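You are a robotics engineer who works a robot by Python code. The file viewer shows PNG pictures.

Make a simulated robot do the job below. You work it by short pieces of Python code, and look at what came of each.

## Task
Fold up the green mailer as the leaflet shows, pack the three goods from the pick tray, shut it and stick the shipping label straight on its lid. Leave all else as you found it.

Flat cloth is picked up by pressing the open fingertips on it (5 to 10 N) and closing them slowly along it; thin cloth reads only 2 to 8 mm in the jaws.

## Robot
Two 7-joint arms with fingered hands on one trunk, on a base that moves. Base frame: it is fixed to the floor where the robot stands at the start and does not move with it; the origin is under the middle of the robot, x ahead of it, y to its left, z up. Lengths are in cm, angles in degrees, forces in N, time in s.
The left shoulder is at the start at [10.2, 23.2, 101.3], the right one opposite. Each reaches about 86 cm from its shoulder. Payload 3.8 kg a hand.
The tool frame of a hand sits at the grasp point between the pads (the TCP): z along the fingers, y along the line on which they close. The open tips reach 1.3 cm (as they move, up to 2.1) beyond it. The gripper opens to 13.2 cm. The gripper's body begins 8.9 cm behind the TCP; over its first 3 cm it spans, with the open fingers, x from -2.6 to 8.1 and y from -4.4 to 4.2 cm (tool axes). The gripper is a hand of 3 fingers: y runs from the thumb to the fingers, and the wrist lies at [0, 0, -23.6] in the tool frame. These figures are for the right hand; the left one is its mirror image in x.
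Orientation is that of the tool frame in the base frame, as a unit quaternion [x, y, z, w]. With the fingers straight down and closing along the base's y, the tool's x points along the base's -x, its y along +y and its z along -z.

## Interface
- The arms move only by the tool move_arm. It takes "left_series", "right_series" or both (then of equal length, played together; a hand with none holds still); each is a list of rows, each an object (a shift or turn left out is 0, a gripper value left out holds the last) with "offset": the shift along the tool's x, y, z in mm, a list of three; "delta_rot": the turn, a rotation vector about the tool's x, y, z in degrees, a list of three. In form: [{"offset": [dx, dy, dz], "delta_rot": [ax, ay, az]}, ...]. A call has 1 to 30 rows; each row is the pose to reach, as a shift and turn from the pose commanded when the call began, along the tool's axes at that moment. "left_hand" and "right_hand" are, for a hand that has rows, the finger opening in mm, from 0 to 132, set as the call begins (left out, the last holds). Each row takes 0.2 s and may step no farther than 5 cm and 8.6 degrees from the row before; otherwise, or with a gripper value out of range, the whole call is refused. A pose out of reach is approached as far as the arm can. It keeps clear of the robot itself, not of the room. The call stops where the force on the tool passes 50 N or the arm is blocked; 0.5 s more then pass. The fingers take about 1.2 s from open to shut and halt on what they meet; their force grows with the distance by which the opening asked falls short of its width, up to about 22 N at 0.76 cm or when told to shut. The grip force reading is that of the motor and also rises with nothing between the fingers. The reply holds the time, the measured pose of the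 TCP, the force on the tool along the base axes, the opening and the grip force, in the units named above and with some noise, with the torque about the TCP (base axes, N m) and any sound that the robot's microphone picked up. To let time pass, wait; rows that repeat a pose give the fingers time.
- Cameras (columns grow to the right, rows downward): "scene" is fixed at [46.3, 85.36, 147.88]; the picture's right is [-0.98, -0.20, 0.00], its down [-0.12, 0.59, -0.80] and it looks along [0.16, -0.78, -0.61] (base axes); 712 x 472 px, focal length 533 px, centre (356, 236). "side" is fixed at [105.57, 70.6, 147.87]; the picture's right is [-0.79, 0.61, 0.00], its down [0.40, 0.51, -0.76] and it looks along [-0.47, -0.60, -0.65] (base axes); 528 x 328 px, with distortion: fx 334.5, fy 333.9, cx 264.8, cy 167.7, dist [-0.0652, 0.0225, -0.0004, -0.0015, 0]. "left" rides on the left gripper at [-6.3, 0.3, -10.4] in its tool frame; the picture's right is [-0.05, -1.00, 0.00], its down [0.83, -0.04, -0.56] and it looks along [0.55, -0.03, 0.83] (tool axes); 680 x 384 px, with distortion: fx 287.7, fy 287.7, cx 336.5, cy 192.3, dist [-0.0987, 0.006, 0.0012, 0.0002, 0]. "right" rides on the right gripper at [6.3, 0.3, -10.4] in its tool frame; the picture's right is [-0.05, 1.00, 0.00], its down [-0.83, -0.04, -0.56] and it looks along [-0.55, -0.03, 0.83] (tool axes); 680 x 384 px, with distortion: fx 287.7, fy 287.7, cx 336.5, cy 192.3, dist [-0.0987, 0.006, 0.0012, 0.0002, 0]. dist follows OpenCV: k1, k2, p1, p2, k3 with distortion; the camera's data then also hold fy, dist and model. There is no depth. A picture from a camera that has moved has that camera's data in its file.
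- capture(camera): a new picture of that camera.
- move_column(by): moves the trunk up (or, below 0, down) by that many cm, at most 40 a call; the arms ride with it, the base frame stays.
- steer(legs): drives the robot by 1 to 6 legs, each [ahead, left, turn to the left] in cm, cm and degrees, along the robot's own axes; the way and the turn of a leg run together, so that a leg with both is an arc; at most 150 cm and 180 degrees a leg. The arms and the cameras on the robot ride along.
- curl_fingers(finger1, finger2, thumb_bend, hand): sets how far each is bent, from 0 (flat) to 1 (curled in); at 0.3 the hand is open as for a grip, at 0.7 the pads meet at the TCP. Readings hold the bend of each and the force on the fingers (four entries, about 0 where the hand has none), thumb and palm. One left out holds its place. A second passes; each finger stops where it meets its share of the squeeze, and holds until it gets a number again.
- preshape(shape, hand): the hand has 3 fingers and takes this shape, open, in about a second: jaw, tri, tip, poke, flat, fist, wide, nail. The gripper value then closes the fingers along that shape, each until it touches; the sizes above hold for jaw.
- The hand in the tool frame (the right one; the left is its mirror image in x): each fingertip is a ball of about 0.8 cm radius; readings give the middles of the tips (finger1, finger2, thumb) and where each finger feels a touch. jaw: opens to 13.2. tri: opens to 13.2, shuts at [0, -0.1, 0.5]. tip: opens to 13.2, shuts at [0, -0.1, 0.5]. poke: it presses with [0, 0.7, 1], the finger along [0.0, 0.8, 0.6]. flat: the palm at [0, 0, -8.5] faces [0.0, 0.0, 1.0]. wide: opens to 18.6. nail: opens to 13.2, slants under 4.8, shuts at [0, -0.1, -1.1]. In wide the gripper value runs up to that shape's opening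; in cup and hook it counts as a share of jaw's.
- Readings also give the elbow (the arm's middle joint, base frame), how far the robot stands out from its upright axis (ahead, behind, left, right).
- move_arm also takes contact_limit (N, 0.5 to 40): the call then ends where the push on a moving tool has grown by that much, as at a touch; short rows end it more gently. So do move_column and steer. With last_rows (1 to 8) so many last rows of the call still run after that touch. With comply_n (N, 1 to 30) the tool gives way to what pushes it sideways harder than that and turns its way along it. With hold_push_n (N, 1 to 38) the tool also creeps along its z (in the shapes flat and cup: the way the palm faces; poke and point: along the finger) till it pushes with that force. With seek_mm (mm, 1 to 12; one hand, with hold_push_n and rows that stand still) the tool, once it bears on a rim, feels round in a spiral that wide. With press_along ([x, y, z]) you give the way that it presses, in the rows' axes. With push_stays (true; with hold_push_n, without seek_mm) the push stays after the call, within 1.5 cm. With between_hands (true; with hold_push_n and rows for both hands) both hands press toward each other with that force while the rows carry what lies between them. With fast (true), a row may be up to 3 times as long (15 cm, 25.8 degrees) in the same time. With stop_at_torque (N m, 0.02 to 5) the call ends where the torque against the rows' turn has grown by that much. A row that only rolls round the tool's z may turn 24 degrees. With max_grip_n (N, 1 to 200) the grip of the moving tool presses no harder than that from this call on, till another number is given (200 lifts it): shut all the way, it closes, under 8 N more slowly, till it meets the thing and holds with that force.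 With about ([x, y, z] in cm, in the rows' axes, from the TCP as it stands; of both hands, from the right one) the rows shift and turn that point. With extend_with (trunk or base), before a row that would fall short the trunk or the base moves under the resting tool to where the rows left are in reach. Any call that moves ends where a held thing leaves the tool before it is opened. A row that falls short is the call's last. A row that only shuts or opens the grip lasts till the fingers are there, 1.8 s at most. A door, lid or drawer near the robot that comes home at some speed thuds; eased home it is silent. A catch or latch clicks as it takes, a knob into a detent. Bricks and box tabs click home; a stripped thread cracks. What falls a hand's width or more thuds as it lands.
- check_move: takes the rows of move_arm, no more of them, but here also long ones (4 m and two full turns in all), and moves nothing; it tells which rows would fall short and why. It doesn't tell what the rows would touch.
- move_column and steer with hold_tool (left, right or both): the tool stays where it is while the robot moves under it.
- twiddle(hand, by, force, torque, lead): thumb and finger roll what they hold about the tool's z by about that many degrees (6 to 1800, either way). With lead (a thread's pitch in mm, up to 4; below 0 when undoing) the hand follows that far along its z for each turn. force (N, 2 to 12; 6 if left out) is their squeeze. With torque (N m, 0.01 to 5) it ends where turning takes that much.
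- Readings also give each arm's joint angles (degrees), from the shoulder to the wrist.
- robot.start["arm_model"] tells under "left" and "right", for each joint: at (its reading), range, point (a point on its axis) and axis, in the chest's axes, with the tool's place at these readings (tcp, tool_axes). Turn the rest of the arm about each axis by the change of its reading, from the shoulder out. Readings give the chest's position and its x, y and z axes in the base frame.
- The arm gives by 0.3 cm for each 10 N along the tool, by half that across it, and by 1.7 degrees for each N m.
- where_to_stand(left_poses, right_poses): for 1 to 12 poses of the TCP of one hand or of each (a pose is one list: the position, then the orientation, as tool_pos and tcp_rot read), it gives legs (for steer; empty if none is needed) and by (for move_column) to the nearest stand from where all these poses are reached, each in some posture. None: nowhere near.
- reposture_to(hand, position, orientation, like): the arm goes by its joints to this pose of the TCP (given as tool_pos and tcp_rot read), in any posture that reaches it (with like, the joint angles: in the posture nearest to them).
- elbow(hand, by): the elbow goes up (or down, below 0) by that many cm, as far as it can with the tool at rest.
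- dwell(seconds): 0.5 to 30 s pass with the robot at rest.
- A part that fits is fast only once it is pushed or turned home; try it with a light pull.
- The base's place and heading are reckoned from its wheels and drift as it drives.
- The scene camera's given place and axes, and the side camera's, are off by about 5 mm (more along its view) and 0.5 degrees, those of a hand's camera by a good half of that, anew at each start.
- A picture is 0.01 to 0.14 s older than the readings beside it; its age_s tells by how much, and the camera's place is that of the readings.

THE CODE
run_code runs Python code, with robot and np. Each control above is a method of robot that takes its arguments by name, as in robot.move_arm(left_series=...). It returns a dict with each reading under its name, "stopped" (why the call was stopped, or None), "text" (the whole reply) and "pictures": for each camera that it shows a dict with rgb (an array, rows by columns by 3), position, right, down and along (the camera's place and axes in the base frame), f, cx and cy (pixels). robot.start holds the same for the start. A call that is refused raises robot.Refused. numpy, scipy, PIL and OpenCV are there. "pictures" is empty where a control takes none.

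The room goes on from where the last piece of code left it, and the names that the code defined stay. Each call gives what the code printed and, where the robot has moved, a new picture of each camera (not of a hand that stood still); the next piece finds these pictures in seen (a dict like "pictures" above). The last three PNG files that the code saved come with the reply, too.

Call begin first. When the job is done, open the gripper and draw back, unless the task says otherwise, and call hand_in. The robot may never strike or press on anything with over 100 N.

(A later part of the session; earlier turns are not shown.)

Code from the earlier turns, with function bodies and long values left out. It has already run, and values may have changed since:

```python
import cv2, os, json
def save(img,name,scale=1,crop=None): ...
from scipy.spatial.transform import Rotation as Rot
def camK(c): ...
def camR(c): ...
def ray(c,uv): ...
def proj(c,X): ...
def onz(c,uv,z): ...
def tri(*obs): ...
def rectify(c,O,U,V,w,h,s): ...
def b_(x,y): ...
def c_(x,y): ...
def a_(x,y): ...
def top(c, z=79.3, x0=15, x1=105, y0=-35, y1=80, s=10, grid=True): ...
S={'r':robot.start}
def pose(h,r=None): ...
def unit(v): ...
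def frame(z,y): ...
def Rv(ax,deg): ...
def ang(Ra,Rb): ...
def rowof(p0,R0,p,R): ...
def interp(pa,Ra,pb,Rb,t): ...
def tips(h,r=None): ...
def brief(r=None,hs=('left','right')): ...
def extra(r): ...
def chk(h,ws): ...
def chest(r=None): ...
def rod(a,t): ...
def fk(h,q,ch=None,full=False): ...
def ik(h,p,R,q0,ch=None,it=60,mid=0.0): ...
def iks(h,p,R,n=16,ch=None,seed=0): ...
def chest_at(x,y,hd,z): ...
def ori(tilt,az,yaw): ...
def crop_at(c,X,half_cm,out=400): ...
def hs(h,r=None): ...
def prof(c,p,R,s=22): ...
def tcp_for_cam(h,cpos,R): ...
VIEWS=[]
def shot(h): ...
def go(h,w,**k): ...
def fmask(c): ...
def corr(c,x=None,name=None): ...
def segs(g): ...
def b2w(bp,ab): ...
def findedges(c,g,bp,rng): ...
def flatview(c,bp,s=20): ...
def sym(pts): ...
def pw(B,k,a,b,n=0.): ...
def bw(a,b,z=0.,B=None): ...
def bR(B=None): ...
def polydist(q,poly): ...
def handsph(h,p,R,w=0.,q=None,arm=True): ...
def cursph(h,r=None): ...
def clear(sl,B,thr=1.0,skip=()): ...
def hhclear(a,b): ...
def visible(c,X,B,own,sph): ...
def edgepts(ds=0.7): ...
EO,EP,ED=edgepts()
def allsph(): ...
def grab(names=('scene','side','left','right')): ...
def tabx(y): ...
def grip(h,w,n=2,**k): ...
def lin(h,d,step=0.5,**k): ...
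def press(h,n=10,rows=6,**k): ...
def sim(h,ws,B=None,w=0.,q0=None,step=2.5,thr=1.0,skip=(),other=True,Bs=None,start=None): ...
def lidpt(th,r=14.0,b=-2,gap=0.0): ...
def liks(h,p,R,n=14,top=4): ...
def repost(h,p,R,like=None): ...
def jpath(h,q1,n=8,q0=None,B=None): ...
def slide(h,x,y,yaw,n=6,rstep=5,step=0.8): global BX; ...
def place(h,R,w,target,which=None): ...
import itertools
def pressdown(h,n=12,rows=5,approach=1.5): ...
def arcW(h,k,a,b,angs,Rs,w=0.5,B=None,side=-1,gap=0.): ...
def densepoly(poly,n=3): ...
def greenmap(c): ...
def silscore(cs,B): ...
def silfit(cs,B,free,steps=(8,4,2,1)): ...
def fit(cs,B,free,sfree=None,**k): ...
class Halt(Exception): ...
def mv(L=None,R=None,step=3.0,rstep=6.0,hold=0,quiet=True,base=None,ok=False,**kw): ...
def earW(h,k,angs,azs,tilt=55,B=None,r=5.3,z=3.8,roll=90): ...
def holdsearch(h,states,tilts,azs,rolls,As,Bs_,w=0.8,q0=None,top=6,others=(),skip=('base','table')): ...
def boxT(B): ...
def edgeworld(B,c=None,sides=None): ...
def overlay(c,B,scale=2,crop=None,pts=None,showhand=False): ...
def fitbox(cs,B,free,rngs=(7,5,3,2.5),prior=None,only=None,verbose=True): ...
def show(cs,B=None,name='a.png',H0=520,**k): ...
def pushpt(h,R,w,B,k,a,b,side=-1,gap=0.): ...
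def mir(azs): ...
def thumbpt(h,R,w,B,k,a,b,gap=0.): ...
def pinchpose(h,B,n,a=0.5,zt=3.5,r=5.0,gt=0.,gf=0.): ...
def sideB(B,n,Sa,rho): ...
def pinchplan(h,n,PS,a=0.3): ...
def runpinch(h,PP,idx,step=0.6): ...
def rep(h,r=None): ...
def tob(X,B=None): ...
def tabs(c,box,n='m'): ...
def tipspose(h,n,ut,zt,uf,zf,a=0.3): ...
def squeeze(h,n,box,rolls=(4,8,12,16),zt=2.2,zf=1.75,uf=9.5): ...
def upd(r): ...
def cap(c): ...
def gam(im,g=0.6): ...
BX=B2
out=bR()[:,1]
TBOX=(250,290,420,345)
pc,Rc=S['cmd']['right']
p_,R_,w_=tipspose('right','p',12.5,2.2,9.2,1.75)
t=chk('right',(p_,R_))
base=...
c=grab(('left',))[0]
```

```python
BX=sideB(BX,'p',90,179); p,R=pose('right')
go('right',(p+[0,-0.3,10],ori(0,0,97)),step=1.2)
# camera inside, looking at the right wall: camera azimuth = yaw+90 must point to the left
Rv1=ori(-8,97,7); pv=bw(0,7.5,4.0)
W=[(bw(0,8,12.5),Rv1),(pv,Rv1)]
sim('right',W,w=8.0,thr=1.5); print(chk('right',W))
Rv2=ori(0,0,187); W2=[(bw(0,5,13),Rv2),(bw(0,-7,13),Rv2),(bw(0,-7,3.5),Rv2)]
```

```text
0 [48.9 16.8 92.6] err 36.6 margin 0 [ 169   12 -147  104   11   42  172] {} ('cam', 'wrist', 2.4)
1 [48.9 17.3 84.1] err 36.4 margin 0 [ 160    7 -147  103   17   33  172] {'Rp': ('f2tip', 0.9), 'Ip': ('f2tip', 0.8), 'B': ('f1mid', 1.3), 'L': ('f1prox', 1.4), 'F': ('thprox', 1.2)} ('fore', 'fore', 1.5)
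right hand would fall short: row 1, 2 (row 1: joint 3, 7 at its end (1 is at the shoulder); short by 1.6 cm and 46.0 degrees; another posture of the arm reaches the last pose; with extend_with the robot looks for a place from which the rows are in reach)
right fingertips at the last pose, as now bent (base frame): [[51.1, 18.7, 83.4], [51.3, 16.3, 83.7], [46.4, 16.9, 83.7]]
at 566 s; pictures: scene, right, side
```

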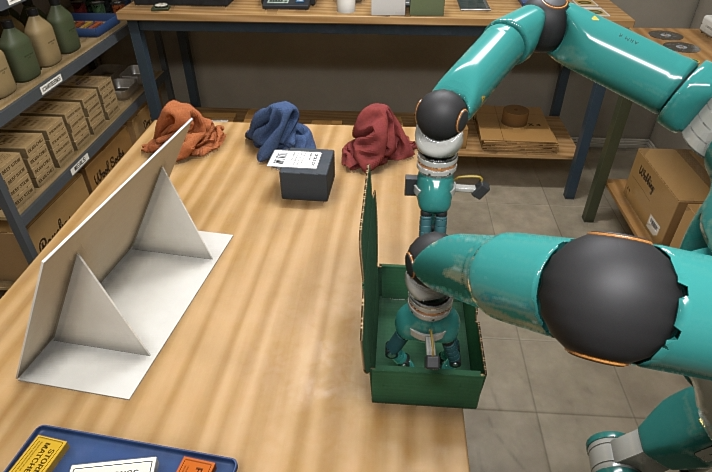

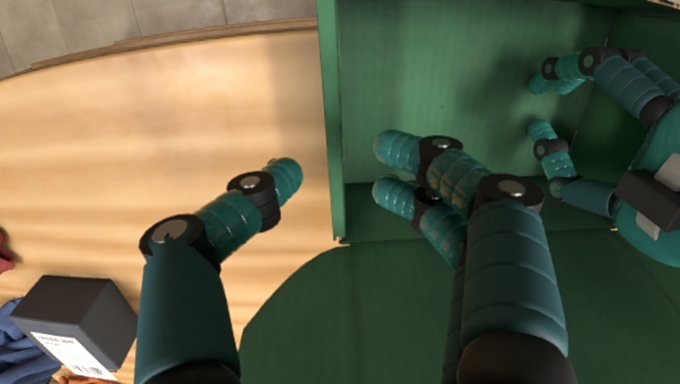

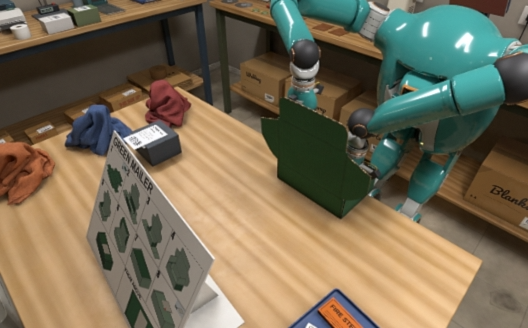

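```python
go('right',[(np.array([46,2,97.]),ori(25,97,130)),(np.array([44,-8,98.]),ori(25,97,187))])
p,R=pose('left'); Rv1=ori(12,-83,187)
go('left',(p+[0,0,1.5],R),step=0.8)
W=[(bw(0,7.3,3.2),Rv1)]; sim('left',W,w=4.5,thr=1.0)
go('left',W,left_hand=45,step=1.5,hold=2)
def avgcap(n,k=4):
    c=grab((n,))[0]; c['rgb']=np.mean([c['rgb']]+[cap(n)['rgb'] for i in range(k-1)],0).astype(np.uint8); return c
def tabview(c,s):
    O=bw(7.5*s,s*10.65,2.0); return gam(rectify(c,O,-s*bR()[:,0],[0,0,-1],15,3.2,90),0.6)
c1=avgcap('left'); t1=tabview(c1,1)
go('left',[(bw(0,3,12),Rv1),(np.array([42,48,100.]),ori(20,-83,187))])
Rv2=ori(12,97,187); W=[(bw(0,5,13),Rv2),(bw(0,0,12),Rv2),(bw(0,-3,4),Rv2),(bw(0,-7.3,3.2),Rv2)]; sim('right',W,w=4.5,thr=1.0)
t=chk('right',W); assert t.startswith('every'),t
go('right',W,right_hand=45,step=2,hold=2)
c2=avgcap('right'); t2=tabview(c2,-1)
save(np.vstack([t1,t2]),'a.png'); save(gam(c1['rgb']),'b.png',1.0)
```

```text
0 [48.9 17.5 83.3] err 0.0 margin 36 [117  26 -97  79 -76  58  77] {} 
0 [48.6 19.8 93.1] err 0.0 margin 35 [112  58 -82  99 -74  74  60] {} 
1 [48.  24.7 92.1] err 0.0 margin 41 [113  50 -83  97 -76  72  65] {} 
2 [47.7 27.7 84.1] err 0.0 margin 44 [107  43 -86  93 -83  66  67] {} 
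3 [47.1 32.  83.3] err 0.0 margin 48 [107  36 -86  88 -84  66  70] {}
at 583 s; pictures: scene, right, left, side, a.png, b.png
```

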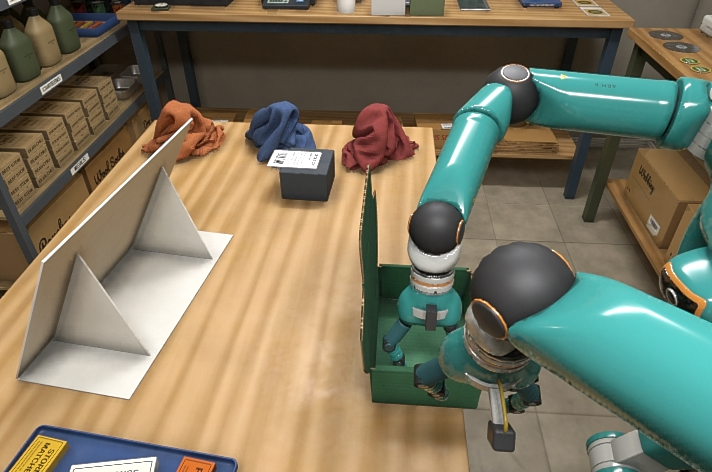

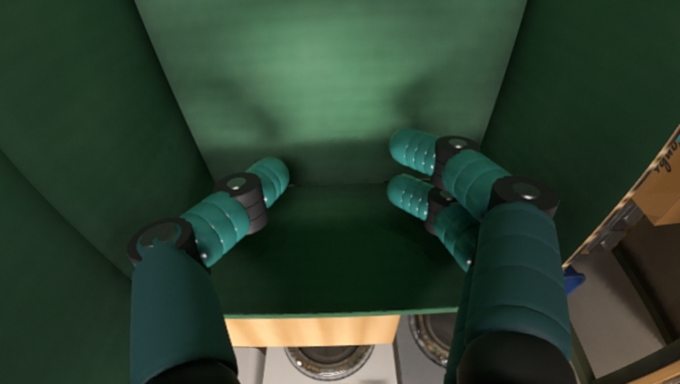

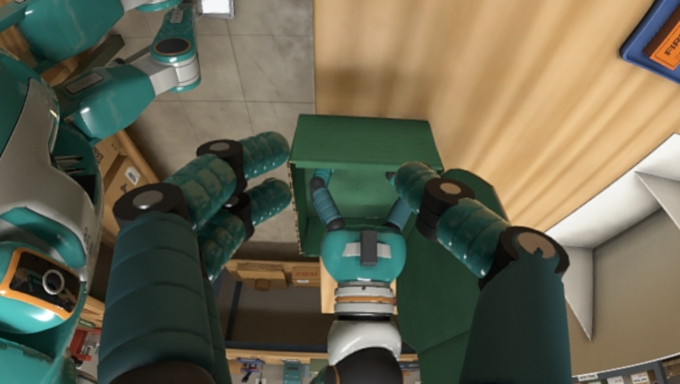

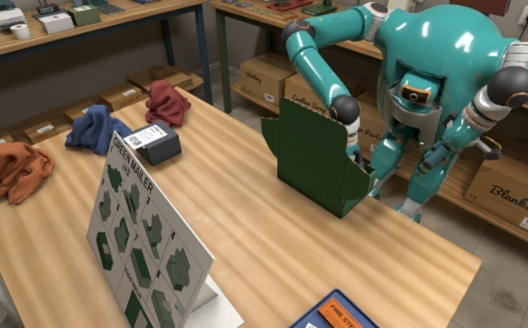

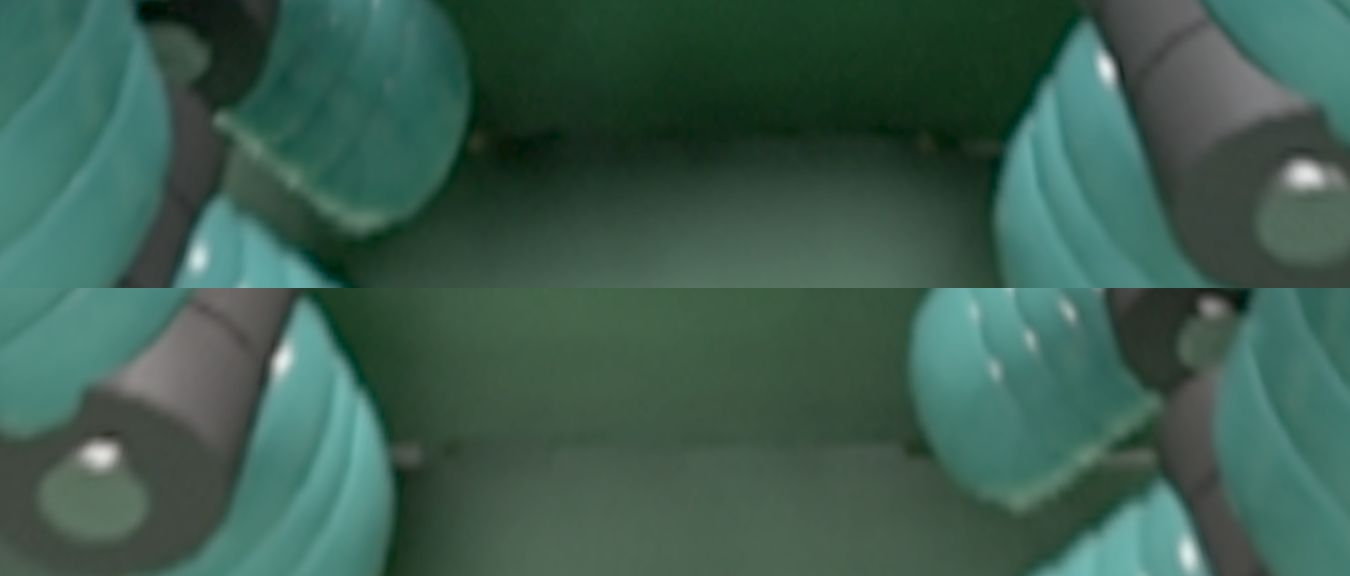

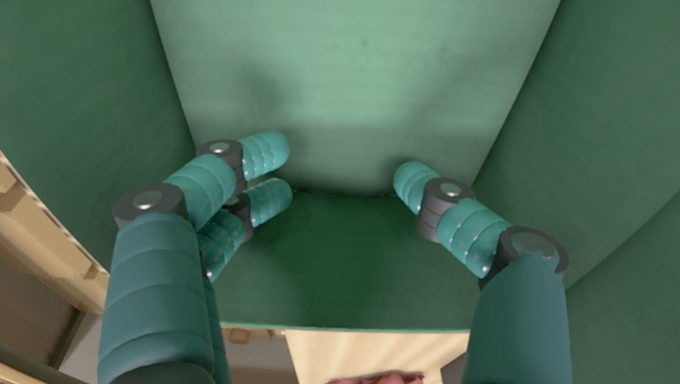

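```python
Rv2=ori(25,97,187); W=[(bw(0,-7.3,3.0),Rv2)]; sim('right',W,w=8.8,thr=1.0)
go('right',W,right_hand=88,step=2,hold=2); c2=avgcap('right'); t2=tabview(c2,-1)
go('right',[(bw(0,-4,5),ori(15,97,187)),(bw(0,0,12),ori(12,97,187)),(np.array([44,-8,98.]),ori(25,97,187))],right_hand=40)
Rv1=ori(25,-83,187); W=[(bw(0,0,13),ori(12,-83,187)),(bw(0,4,5),ori(15,-83,187)),(bw(0,7.3,3.0),Rv1)]; sim('left',W,w=4.5,thr=1.0)
go('left',W,step=2.5); grip('left',88); c1=avgcap('left'); t1=tabview(c1,1)
save(np.vstack([t1,t2]),'a.png')
```

```text
0 [47.1 32.  83.1] err 0.0 margin 51 [102  42 -85  92 -81  53  63] {'B': ('thprox', 1.0), 'L': ('thprox', 1.0), 'F': ('f1mid', 0.9)} 
0 [48.  24.7 93.1] err 0.0 margin 29 [120  42 -88  92 -74  69  77] {} 
1 [48.5 20.8 85.1] err 0.0 margin 48 [112  35 -89  87 -82  61  78] {} 
2 [48.9 17.5 83.1] err 0.0 margin 56 [106  34 -86  87 -85  52  77] {}
at 594 s; pictures: scene, right, left, side, a.png
```

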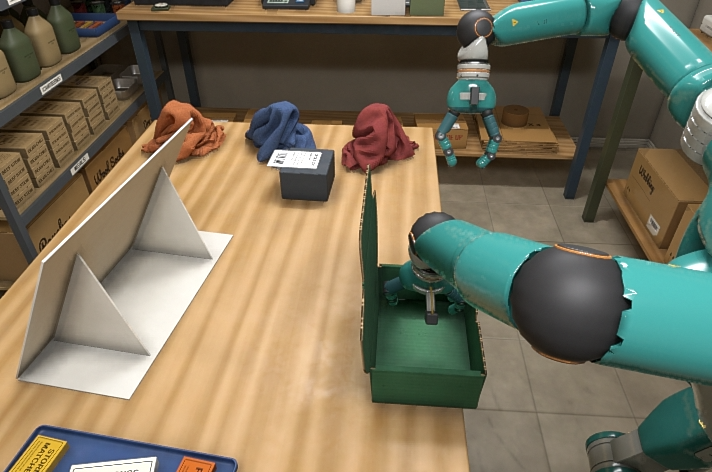

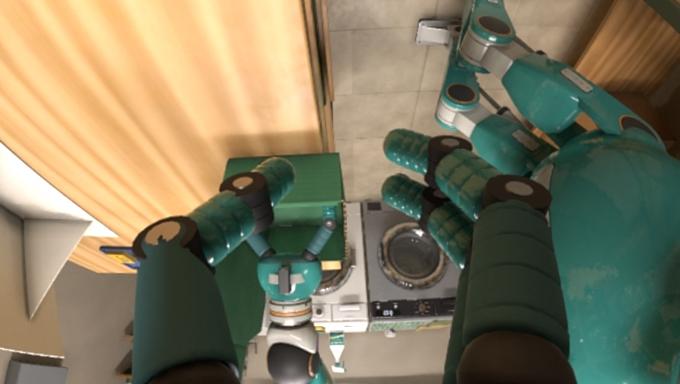

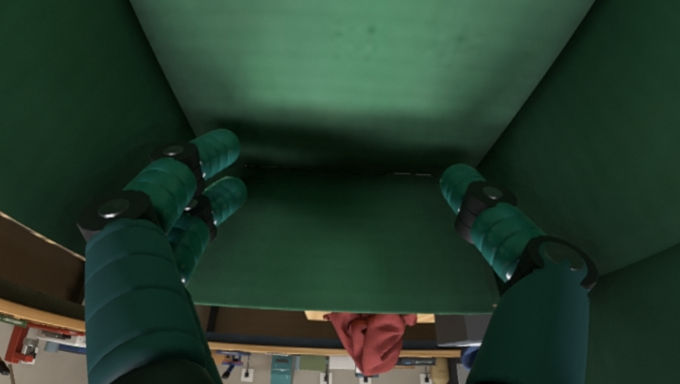

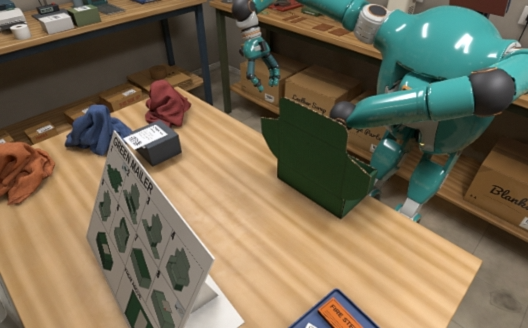

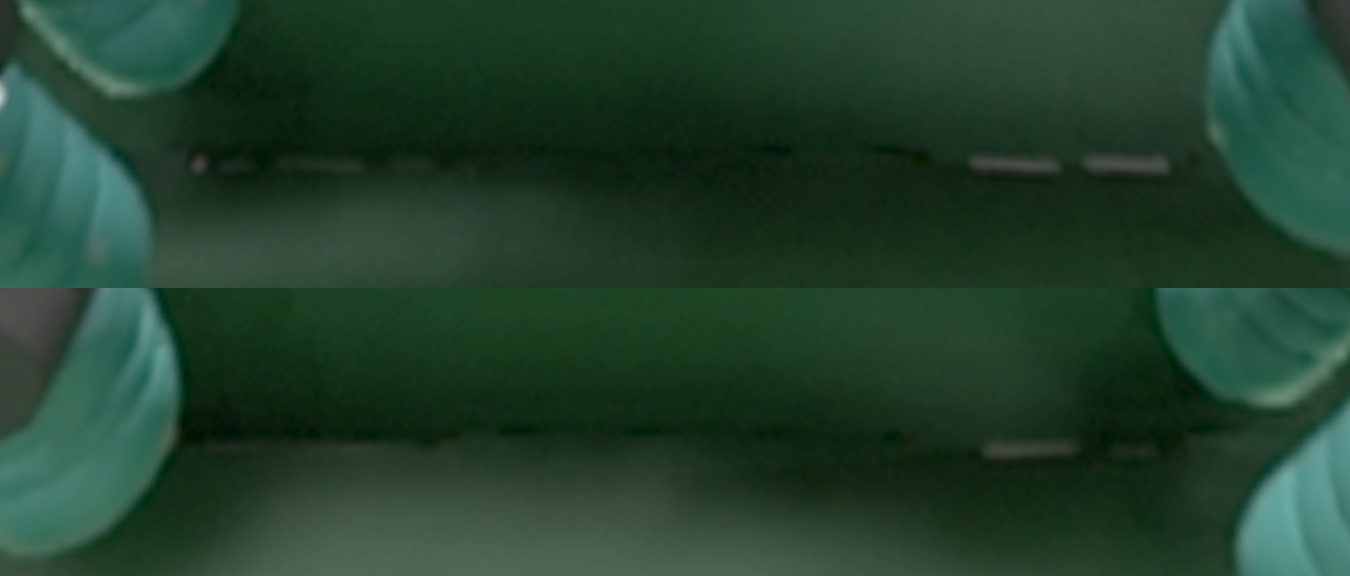

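```python
grip('left',40)
go('left',[(bw(0,4,5),ori(15,-83,187)),(bw(0,0,13),ori(12,-83,187)),(np.array([44,50,100.]),ori(10,-60,200))])
GV=[]
for p,R in (([58,58,98],ori(10,0,262)),([72,60,97],ori(30,0,262)),([76,52,95],ori(35,20,262)),([74,66,96],ori(35,-10,235))):
    w=(np.array(p,float),R); t=chk('left',w); print(t.split('\n')[0][:170])
    if t.startswith('every'):
        go('left',w,left_hand=131,hold=2); GV.append(avgcap('left',2))
save(np.vstack([np.hstack([v['rgb'] for v in GV[i:i+2]]) for i in range(0,len(GV)//2*2,2)]),'a.png')
```

```text
every row is in reach
every row is in reach
every row is in reach
every row is in reach
at 606 s; pictures: scene, left, side, a.png
```

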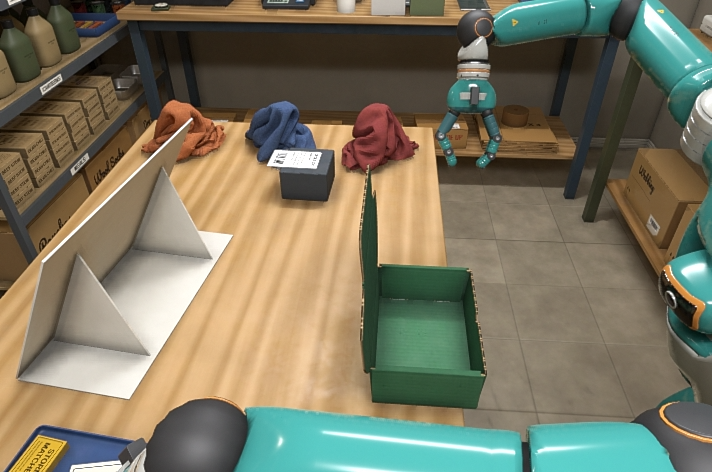

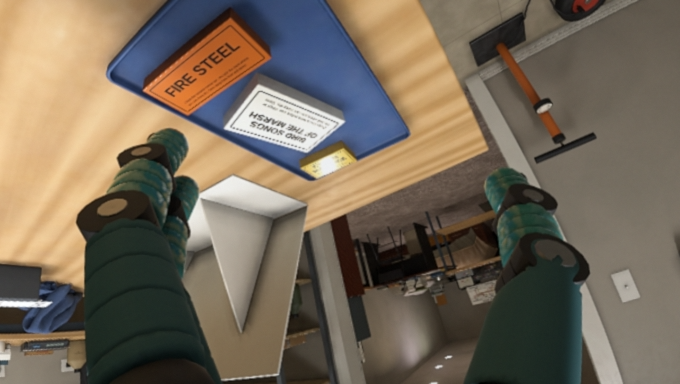

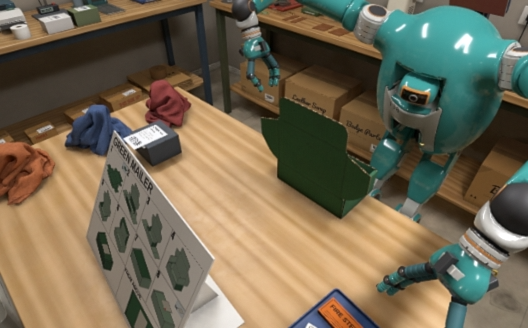

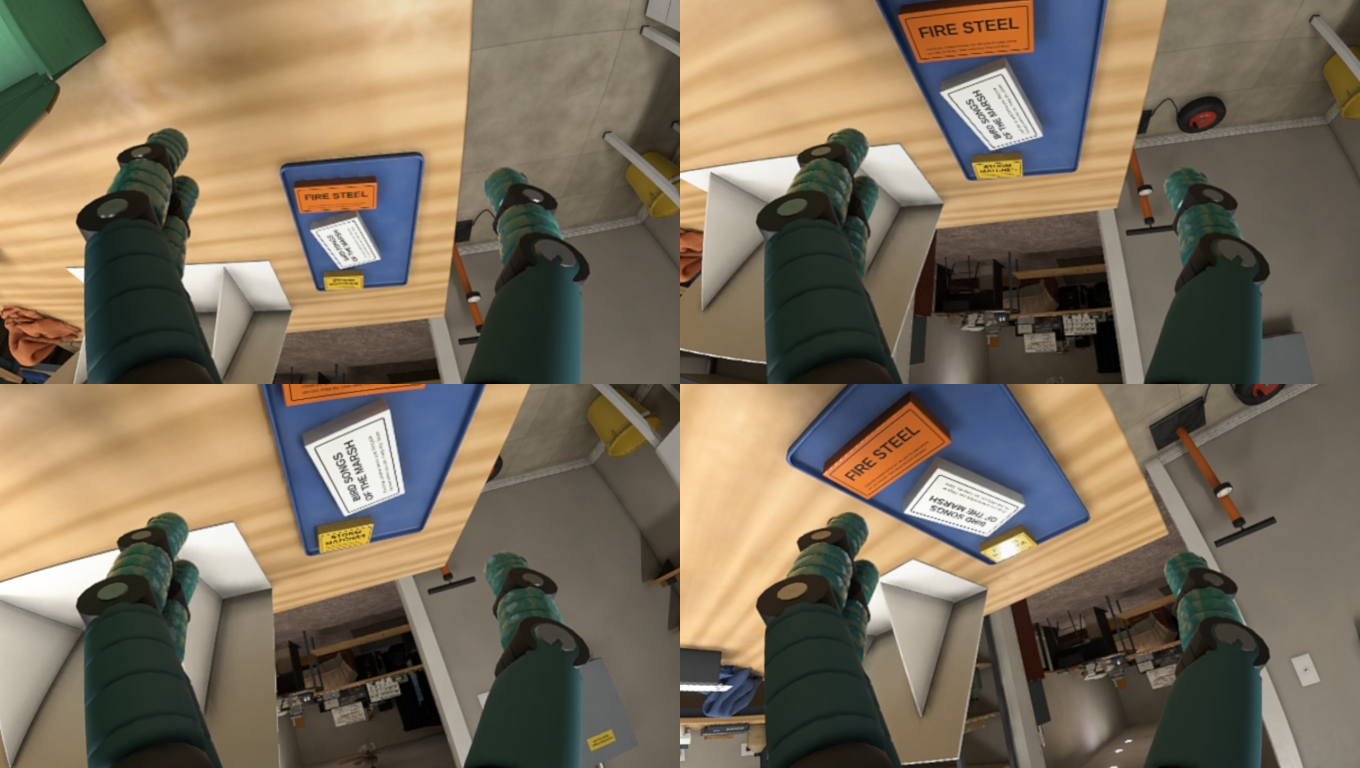

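```python
def sweep(cs,xy,half,zs):
    out=[]
    for z in zs:
        ims=[cv2.cvtColor(rectify(c,[xy[0]+half[0],xy[1]+half[1],z],[0,-1,0],[-1,0,0],2*half[1],2*half[0],12),cv2.COLOR_RGB2GRAY).astype(float) for c in cs]
        ims=[cv2.GaussianBlur(i,(0,0),1.2)-cv2.GaussianBlur(i,(0,0),8) for i in ims]; ims=[i/(np.linalg.norm(i)+1e-6) for i in ims]
        out.append(np.mean([(a*b).sum() for a,b in itertools.combinations(ims,2)]))
    i=int(np.argmax(out)); return round(zs[i],2),round(out[i],2)
GA=GV+[VIEWS[6]]; GA[-1]=corr(VIEWS[6])
zs=np.arange(80,85,0.1)
for nm,uv in (('steel',(290,33)),('bird',(312,108)),('match',(318,168))):
    X=onz(GV[1],uv,82); print(nm,X,sweep([GV[0],GV[1],GV[3]],X,(2.0,3.0),zs), sweep([GV[1],GV[2]],X,(2.0,3.0),zs))
save(np.hstack([top(GV[1],82.2,66,104,46,72,22),top(GV[3],82.2,66,104,46,72,22)]),'a.png')
```

```text
steel [74.88 56.77 82.  ] (np.float64(82.7), np.float64(0.71)) (np.float64(83.1), np.float64(0.16))
bird [83.42 57.16 82.  ] (np.float64(81.4), np.float64(0.56)) (np.float64(82.0), np.float64(0.97))
match [95.3  56.14 82.  ] (np.float64(84.9), np.float64(0.82)) (np.float64(81.7), np.float64(0.8))
at 606 s; pictures: a.png
```

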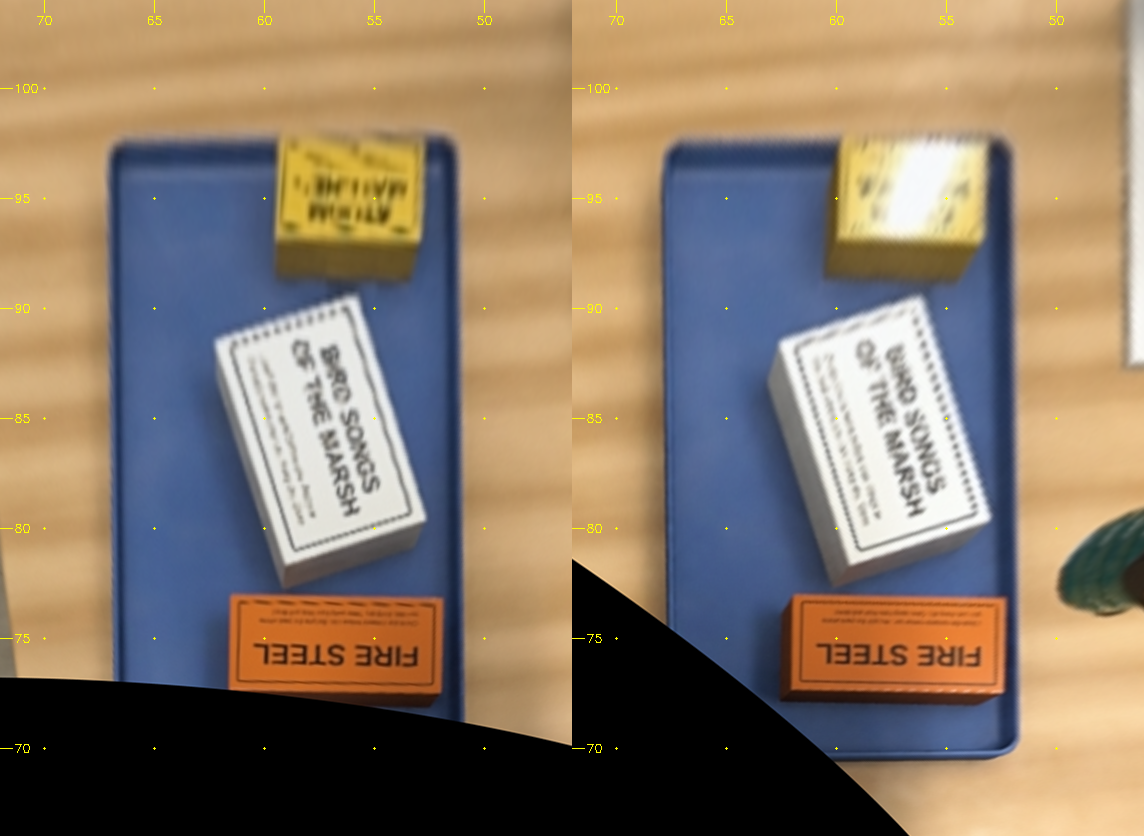

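```python
cs=grab(('scene','side'))
print('chest cam',tri((cs[0],(671,297)),(cs[1],(417,97))))
def pz(p,R): return [float(a) for a in p]+[float(a) for a in Rot.from_matrix(R).as_quat()]
for tl in (0,15,25,35):
    r=robot.where_to_stand(left_poses=[pz([96,56,81.6],ori(tl,7,270))]); print(tl,{k:v for k,v in r.items() if k not in robot.start and k!='text'} or r['text'])
save(np.hstack([crop_at(cs[0],[10,25,75],35,600),crop_at(cs[1],[10,25,75],45,600)]),'a.png')
```

```text
chest cam (array([ 17.59,  29.75, 101.23]), [0.37, 0.37])
0 {'legs': [[52.5, 75.0, 0.0], [0.0, 0.0, -90.0]], 'by': 0.0}
15 {'legs': [[45.0, 75.0, 0.0], [0.0, 0.0, -90.0]], 'by': 0.0}
25 {'legs': [[7.5, 15.0, 0.0], [0.0, 0.0, -60.0]], 'by': -10.0}
35 {'legs': [[7.5, 15.0, 0.0], [0.0, 0.0, -60.0]], 'by': -10.0}
at 606 s; pictures: scene, side, a.png
```

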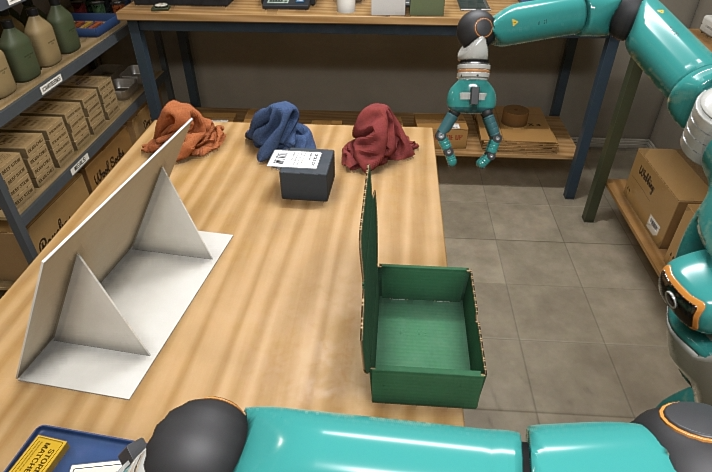

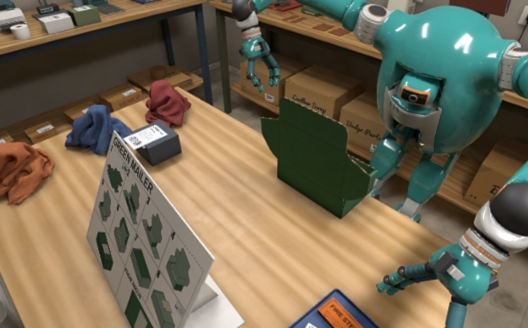

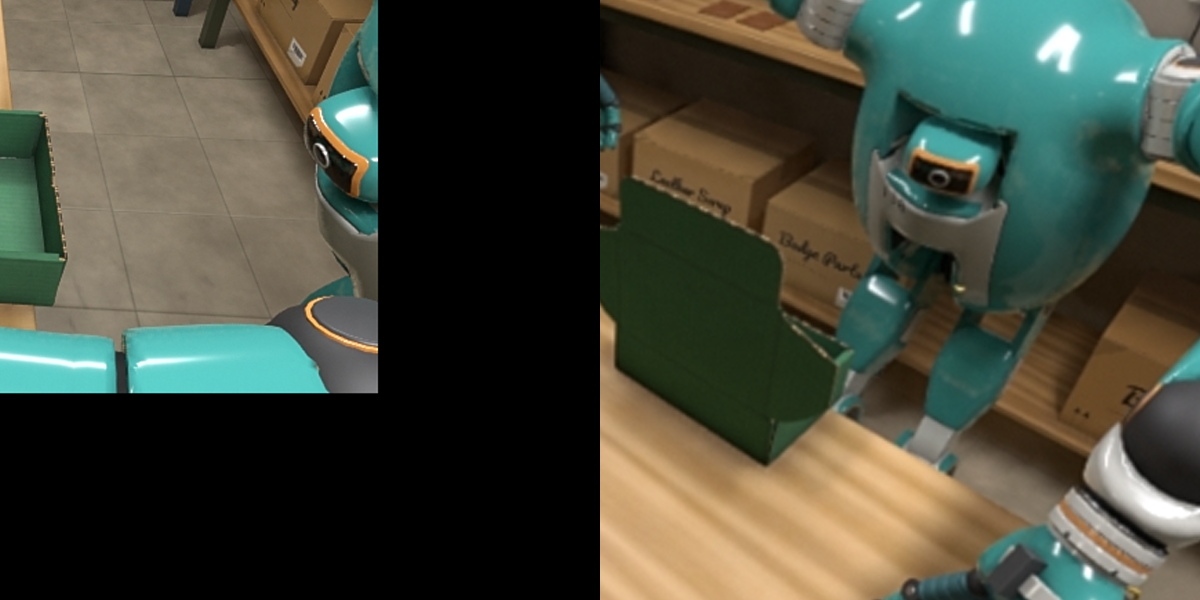

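```python
go('left',[(np.array([62,58,102.]),ori(15,0,235))])
cs=grab(('scene','side')); BX=fitbox(cs,BX,['x','y','yaw','F','B','L'],rngs=(5,3,2.5))
Rg=ori(0,0,187); pg=pw(BX,'F',7.67+5.0,3.0)+[0,0,0.5]
W=[(pg+[1,-8,10],ori(10,97,187)),(pg+[0,0,6],Rg),(pg,Rg)]; sim('right',W,w=3.0,thr=0.8); t=chk('right',W); assert t.startswith('every'),t
go('right',W,right_hand=30,step=2,hold=2); grip('right',0,max_grip_n=15); rep('right')
p,R=pose('right'); d=-bR()[:,0]*7
go('right',(p+d+[0,0,0.1],R),step=0.6,hold=2); rep('right')
grip('right',30,max_grip_n=200); p,R=pose('right')
go('right',[(p+[0,0,6],R),(np.array([40,0,100.]),ori(20,60,170)),(np.array([36,-8,100.]),ori(25,40,150))],step=2.5)
BX['x']+=d[0]; BX['y']+=d[1]
cs=grab(('scene','side','right')); BX=fit(cs,BX,['x','y','yaw','F','B','L','Sp','Sm'],['x','y','yaw']); show(cs)
```

```text
{'x': 48.0, 'y': 24.6, 'yaw': 186.4, 'F': 84.2, 'B': 87.4, 'L': -1.8} [('scene', 208, 0.49), ('side', 336, 0.26)]
0 [41.  12.7 95.7] err 0.0 margin 24 [110  74 -79 120 -74  76  65] {} 
1 [40.  20.7 91.7] err 0.0 margin 24 [115  53 -85 114 -81  79  81] {} 
2 [40.  20.7 85.7] err 0.0 margin 29 [110  50 -90 114 -89  74  83] {} 
w 0.0 F [-0.5, 0.4, -0.1] ff [5.3, 7.0, 0.0, 0.1, 12.4, 0.0] p [40.08, 20.77, 85.81] {'left_mean force': [-0.18, 0.06, -0.04], 'right_mean force': [-0.06, -0.1, 0.3]} None
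w 0.0 F [-0.6, -0.1, 0.8] ff [6.8, 8.3, 0.0, 0.1, 14.9, 0.1] p [46.93, 21.52, 85.72] {'left_mean force': [0.17, 0.25, 0.23], 'right_mean force': [-0.4, -0.01, -0.36]} None
 sil {'x': np.float64(54.8), 'y': np.float64(25.7), 'yaw': 185.4}
{'x': 54.4, 'y': 25.3, 'yaw': 186.1, 'F': 87.9, 'B': 85.1, 'L': 1.3, 'Sp': 92.6, 'Sm': 90.1} [('scene', 187, 0.21), ('side', 354, 0.3), ('right', 508, 0.7)]
at 623 s; pictures: scene, right, left, side, a.png
```

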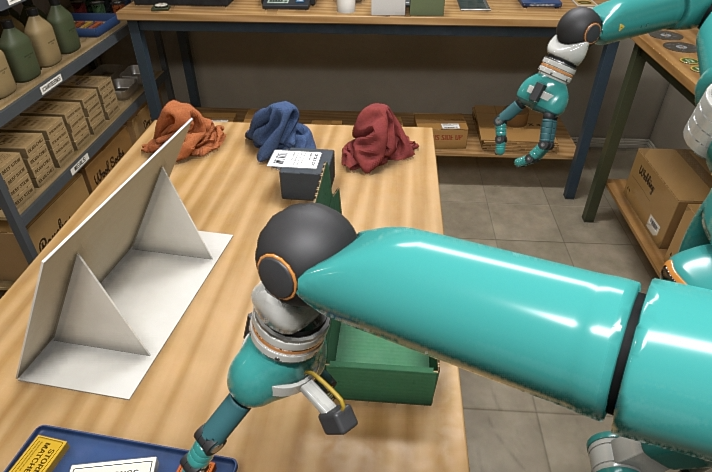

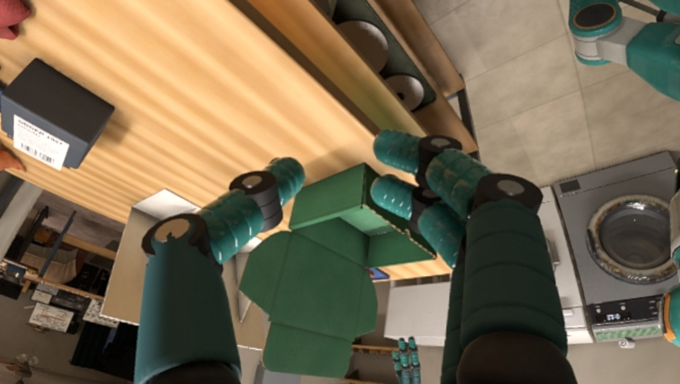

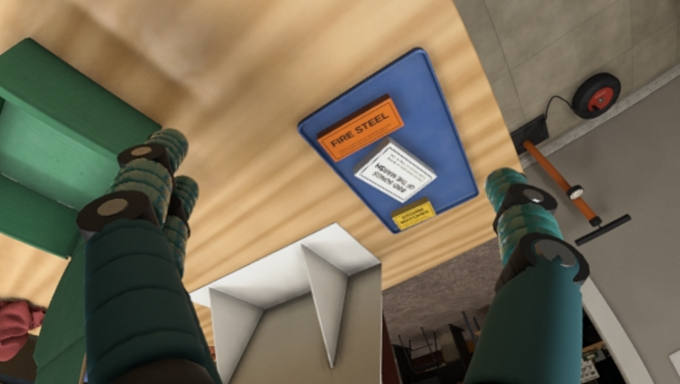

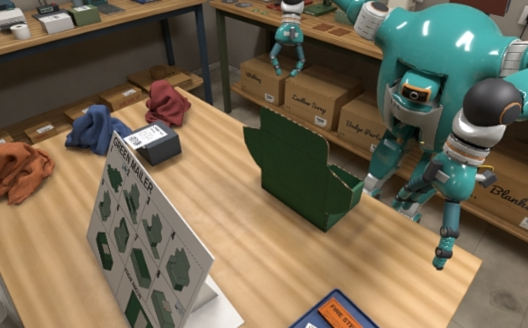

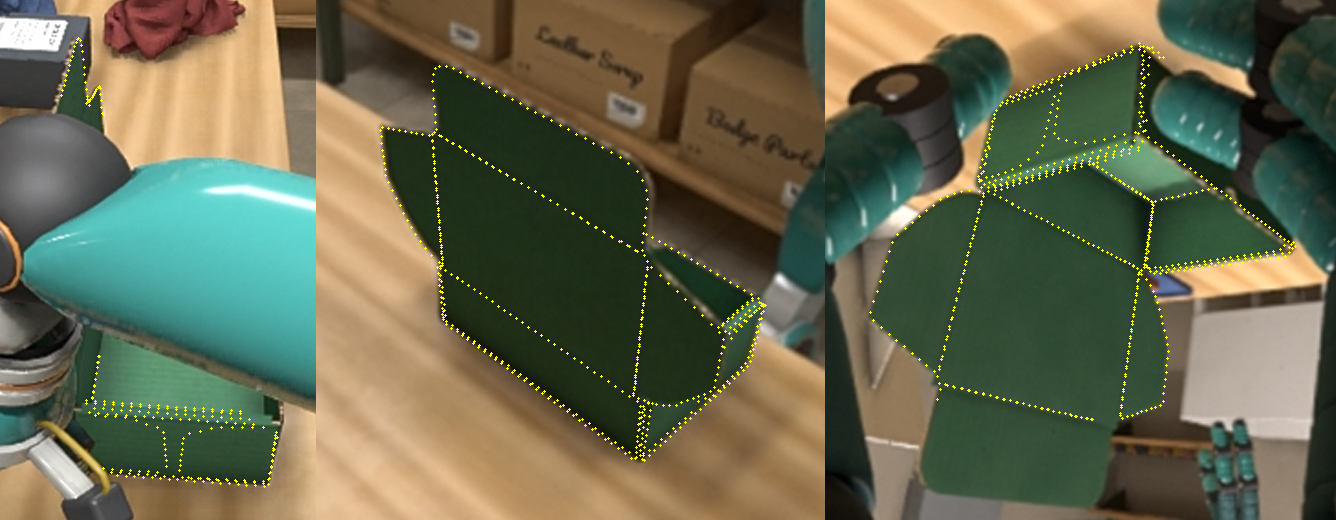

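```python
keep=~np.isin(EO,['EFp','EFm','EBp','EBm']); EO,EP,ED=EO[keep],EP[keep],ED[keep]
BX.update(Sp=90.,Sm=90.,B=86.,L=0.,EFp=90.,EFm=90.,EBp=90.,EBm=90.)
for st in ((13,42,-45),(14,44,-50)):
    ch=chest_at(*st,112.3); print(st,fk('left',S['r']['left_joint angles'],ch,True)[2][1])
    for nm,p,R in (('steel',[74.7,56.5,81.7],ori(0,0,180)),('steel0',[74.7,56.5,81.7],ori(0,0,0)),('bird',[84.5,57.7,81.7],ori(0,0,107)),('bird2',[84.5,57.7,81.7],ori(0,0,287)),('match',[96,56,81.7],ori(8,0,90)),('matchx',[96,56,81.7],ori(4,0,180)),('box',bw(0,2,2),ori(0,0,187)),('boxhi',bw(0,-3,14),ori(0,0,187)),('box7',bw(0,-5,2),ori(0,0,7))):
        q,e,m=ik('left',np.array(p,float),R,[110,60,-90,70,-80,70,0],ch,it=50,mid=0.7); print('  ',nm,round(e,1),round(m),np.round(q).astype(int),np.round(fk('left',q,ch,True)[2][3]))
```

```text
(13, 42, -45) [ 34.63  53.3  114.05]
   steel 0.0 31 [ 76 116 -89 110 -78  54  53] [ 58.  74. 122.]
   steel0 0.0 31 [  74  116  -87  110  -78   54 -127] [ 58.  74. 122.]
   bird 0.0 42 [ 75 105 -86  83 -69  61 -37] [ 61.  71. 119.]
   bird2 22.1 0 [  61  105  -70   84  -70   62 -172] [ 61.  71. 119.]
   match 0.0 50 [ 78  89 -84  52 -69  63 -66] [ 65.  64. 114.]
   matchx 0.0 41 [ 80  85 -86  43 -65  69  18] [ 66.  62. 113.]
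   box 0.0 25 [103  65 -91 119 -94  71 129] [ 67.  49. 116.]
   boxhi 0.0 14 [117  79 -88 130 -77  79 126] [ 66.  55. 123.]
   box7 0.0 12 [ 97  76 -88 132 -98  72 -49] [ 67.  55. 115.]
(14, 44, -50) [ 36.54  53.37 114.05]
   steel 0.0 25 [ 74 122 -92 114 -78  50  56] [ 59.  74. 124.]
   steel0 0.0 25 [  72  122  -90  114  -77   49 -124] [ 59.  74. 124.]
   bird 0.0 35 [ 72 112 -89  89 -66  56 -35] [ 63.  71. 121.]
   bird2 21.3 0 [  79  112  -95   90  -67   56 -172] [ 63.  71. 121.]
   match 0.0 49 [ 74  98 -85  61 -66  59 -62] [ 67.  66. 116.]
   matchx 0.0 51 [ 76  94 -87  54 -63  64  23] [ 67.  64. 115.]
   box 0.0 23 [101  68 -90 121 -94  71 133] [ 69.  48. 116.]
   boxhi 0.0 12 [117  82 -87 132 -77  79 130] [ 68.  54. 123.]
   box7 0.0 10 [ 96  78 -88 134 -99  72 -45] [ 69.  54. 116.]
at 623 s; pictures: none, as the robot has not moved
```

```python
def armclear(h,q,ch,B):
    pts=fk(h,q,ch,True)[2]; ex=[[*(pts[5]*(1-t)+pts[3]*t),3.8+1.7*t] for t in np.linspace(0,1,12)]+[[*(pts[3]*(1-t)+pts[1]*t),5.8] for t in np.linspace(0,1,7)]
    return clear((np.array(ex),['arm']*19),B,6,('table',))
for st in ((12,36,-20),(13,39,-30),(14,40,-35)):
    ch=chest_at(*st,112.3); print(st,fk('left',S['r']['left_joint angles'],ch,True)[2][1])
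    for nm,p,R in (('bird',[84.5,57.7,81.7],ori(0,0,107)),('match',[96,56,81.7],ori(15,0,90)),('box',bw(0,2.5,2),ori(0,0,187)),('boxhi',bw(0,-3,14),ori(0,0,187)),('box-5',bw(0,-5,2),ori(0,0,187))):
        q,e,m=ik('left',np.array(p,float),R,[110,60,-90,70,-80,70,0],ch,it=50,mid=0.7); print('  ',nm,round(e,1),round(m),np.round(q).astype(int),np.round(fk('left',q,ch,True)[2][3]),armclear('left',q,ch,BX))
```

```text
(12, 36, -20) [ 26.83  55.39 114.05]
   bird 0.0 40 [ 94  67 -86  54 -77  75 -48] [ 57.  67. 112.] []
   match 1.3 9 [ 95  45 -82  11 -79  65 -84] [ 59.  56. 109.] []
   box 0.0 42 [110  41 -93 102 -89  71 112] [ 59.  51. 115.] [('L', 'arm', 4.9), ('T', 'arm', 2.0), ('Wm', 'arm', 5.3)]
   boxhi 0.0 30 [122  55 -89 114 -76  78 110] [ 58.  57. 123.] []
   box-5 0.0 27 [107  53 -92 117 -93  72 114] [ 59.  58. 115.] [('L', 'arm', 5.0), ('T', 'arm', 3.5), ('Wm', 'arm', 5.3)]
(13, 39, -30) [ 30.97  55.52 114.05]
   bird 0.0 45 [ 87  85 -85  71 -76  70 -39] [ 60.  71. 115.] []
   match 0.0 45 [ 88  71 -83  47 -82  61 -64] [ 62.  65. 112.] []
   box 0.0 35 [108  49 -92 109 -91  71 120] [ 63.  50. 115.] [('L', 'arm', 3.9), ('T', 'arm', -0.0), ('Wm', 'arm', 4.5)]
   boxhi 0.0 23 [121  63 -89 121 -76  78 118] [ 62.  57. 123.] []
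   box-5 0.0 21 [104  60 -91 123 -95  72 123] [ 63.  57. 115.] [('L', 'arm', 4.0), ('T', 'arm', 2.3), ('Wm', 'arm', 4.4)]
(14, 40, -35) [ 33.34  54.89 114.05]
   bird 0.0 48 [ 83  94 -84  79 -75  67 -35] [ 61.  72. 116.] []
   match 0.0 57 [ 85  82 -84  59 -82  58 -57] [ 64.  67. 113.] []
   box 0.0 31 [107  53 -92 113 -92  71 125] [ 65.  49. 115.] [('L', 'arm', 3.5), ('T', 'arm', -1.2), ('Wm', 'arm', 4.1)]
   boxhi 0.0 19 [120  68 -88 125 -77  78 123] [ 64.  56. 123.] []
   box-5 0.0 17 [102  65 -90 127 -97  72 128] [ 66.  56. 115.] [('L', 'arm', 3.5), ('T', 'arm', 1.5), ('Wm', 'arm', 3.9)]
at 623 s; pictures: none, as the robot has not moved
```

```python
DR=[np.eye(3),np.zeros(3)]
_corr0=corr
def corr(c,x=None,name=None):
    d=_corr0(c,x,name)
    if d['name'] in ('scene','side'):
        d['position']=DR[0]@d['position']+DR[1]
        for k in ('right','down','along'): d[k]=DR[0]@d[k]
    return d
def drive(x,y,hd,**k):
    x0,y0,h0=S['r']['robot x, y, heading']; d=Rv([0,0,1],-h0)@[x-x0,y-y0,0]; legs=[[float(d[0]),float(d[1]),0.],[0.,0.,float(hd-h0)]]
    if k.pop('turnfirst',False):
        d=Rv([0,0,1],-hd)@[x-x0,y-y0,0]; legs=[[0.,0.,float(hd-h0)],[float(d[0]),float(d[1]),0.]]
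    legs=[l for l in legs if max(map(abs,l))>0.5]
    r=upd(robot.steer(legs=legs,**k)); print('base',r['robot x, y, heading'],r['stopped'],{a:b for a,b in extra(r).items() if 'joints allow' not in a}); return r
go('left',(np.array([74,60,101.]),ori(35,0,200)))
drive(11.5,35,-18,hold_tool='left'); brief()
```

```text
base [11.58, 35.22, -17.7] None {}
t 632.0 stopped: None {}
  left [ 73.74  60.57 101.08] z [ 0.58 -0.   -0.81] y [-0.76 -0.35 -0.54] F [0.6, -0.1, 0.6] w 12.9 g 0.1 ff [0.1, 0.0, 0.0, 0.0, 0.0, 0.0]
  right [ 35.13  -9.28 100.08] z [ 0.4   0.14 -0.9 ] y [-0.6   0.79 -0.14] F [0.7, -0.2, 0.7] w 3.03 g 0.0 ff [0.0, 0.0, 0.1, 0.0, 0.0, 0.0]
at 632 s; pictures: scene, right, left, side
```

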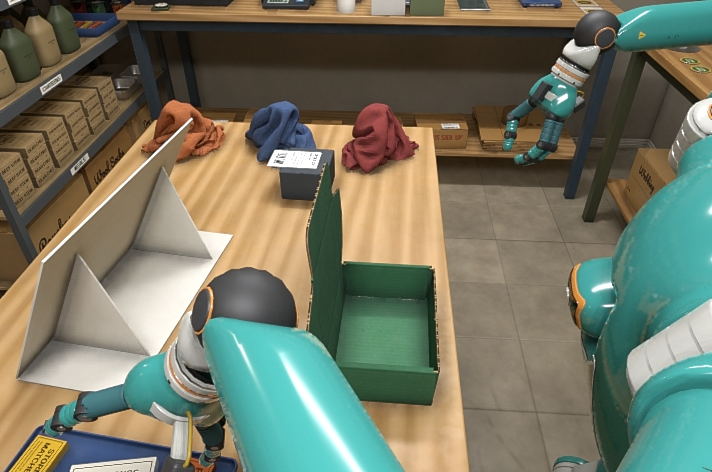

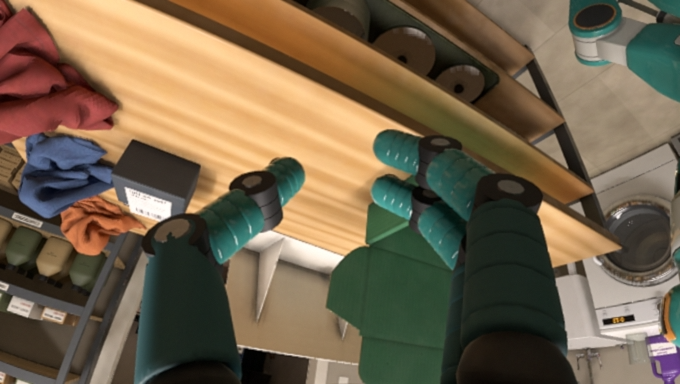

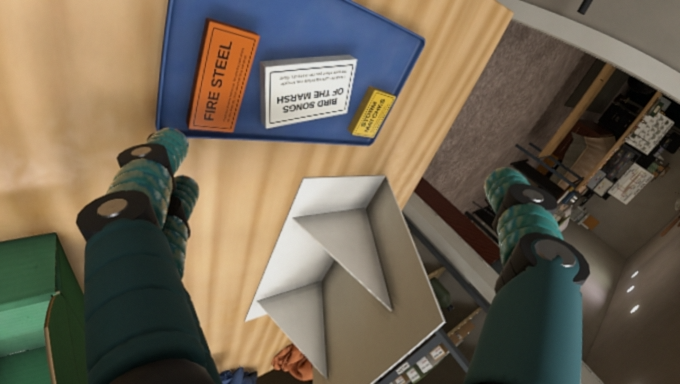

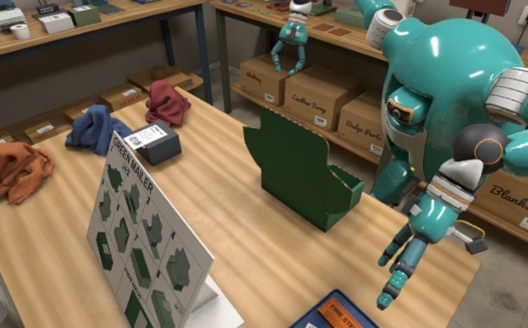

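```python
def reanchor(hcs,fcs,extra_free=()):
    global BX,DR
    Bf=fitbox(fcs,BX,['x','y','yaw']+list(extra_free),rngs=(5,3,2.5)); Bh=fitbox(hcs,Bf,['x','y','yaw'],rngs=(9,6,4,2.5))
    Rz=Rv([0,0,1],Bh['yaw']-Bf['yaw']); t=np.array([Bh['x'],Bh['y'],0])-Rz@[Bf['x'],Bf['y'],0]
    DR=[Rz@DR[0],Rz@DR[1]+t]; BX=Bh; print('drift step',round(Bh['x']-Bf['x'],2),round(Bh['y']-Bf['y'],2),round(Bh['yaw']-Bf['yaw'],2))
fcs=grab(('scene','side')); hcs=[]
for p,R in (([58,50,100],ori(10,-83,187)),([52,33,100],ori(0,0,187))):
    w=(np.array(p,float),R); sim('left',[w],w=13,thr=3); t=chk('left',w); assert t.startswith('every'),t
    go('left',w,hold=2); hcs+=grab(('left',))
reanchor(hcs,fcs,('B','L')); show(hcs)
go('left',(np.array([58,52,100.]),ori(0,0,187)))
GV=[]
for p,R in (([75,57,92],ori(0,0,180)),([83,57,93],ori(5,0,180)),([82,58,92],ori(5,0,107)),([92,57,92],ori(30,0,100)),([75,58,92],ori(5,0,90))):
    w=(np.array(p,float),R); t=chk('left',w); print(t.split('\n')[0][:170])
    if t.startswith('every'):
        go('left',w,hold=2); GV.append(avgcap('left',2))
zs=np.arange(81,83.6,0.05)
print([sweep([GV[i] for i in idx],X,hf,zs) for X,hf,idx in (([74.7,57],(1.7,3.5),(0,1,2,4)),([84.5,57.7],(3.5,2.2),(0,1,2,3)),([95.8,56.2],(1.6,2.4),(1,3)))])
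```

```text
0 [ 58.  50. 100.] err 0.0 margin 18 [117 101 -86 126 -68  78  73] {} 
0 [ 52.  33. 100.] err 0.0 margin 17 [128  64 -88 120 -68  81 106] {'Wm': ('thdist', -0.5), 'L': ('thtip', 1.2), 'T': ('thmid', 2.1)} 
{'x': 54.5, 'y': 25.2, 'yaw': 186.3, 'B': 86.0, 'L': 0.3} [('scene', 412, 0.3), ('side', 305, 0.45)]
{'x': 54.5, 'y': 25.7, 'yaw': 186.2} [('left', 525, 0.6), ('left', 45, 0.77)]
drift step 0.03 0.47 -0.16
every row is in reach
every row is in reach
every row is in reach
every row is in reach
every row is in reach
[(np.float64(81.65), np.float64(0.69)), (np.float64(81.9), np.float64(0.75)), (np.float64(82.05), np.float64(0.65))]
at 648 s; pictures: scene, left, side, a.png
```

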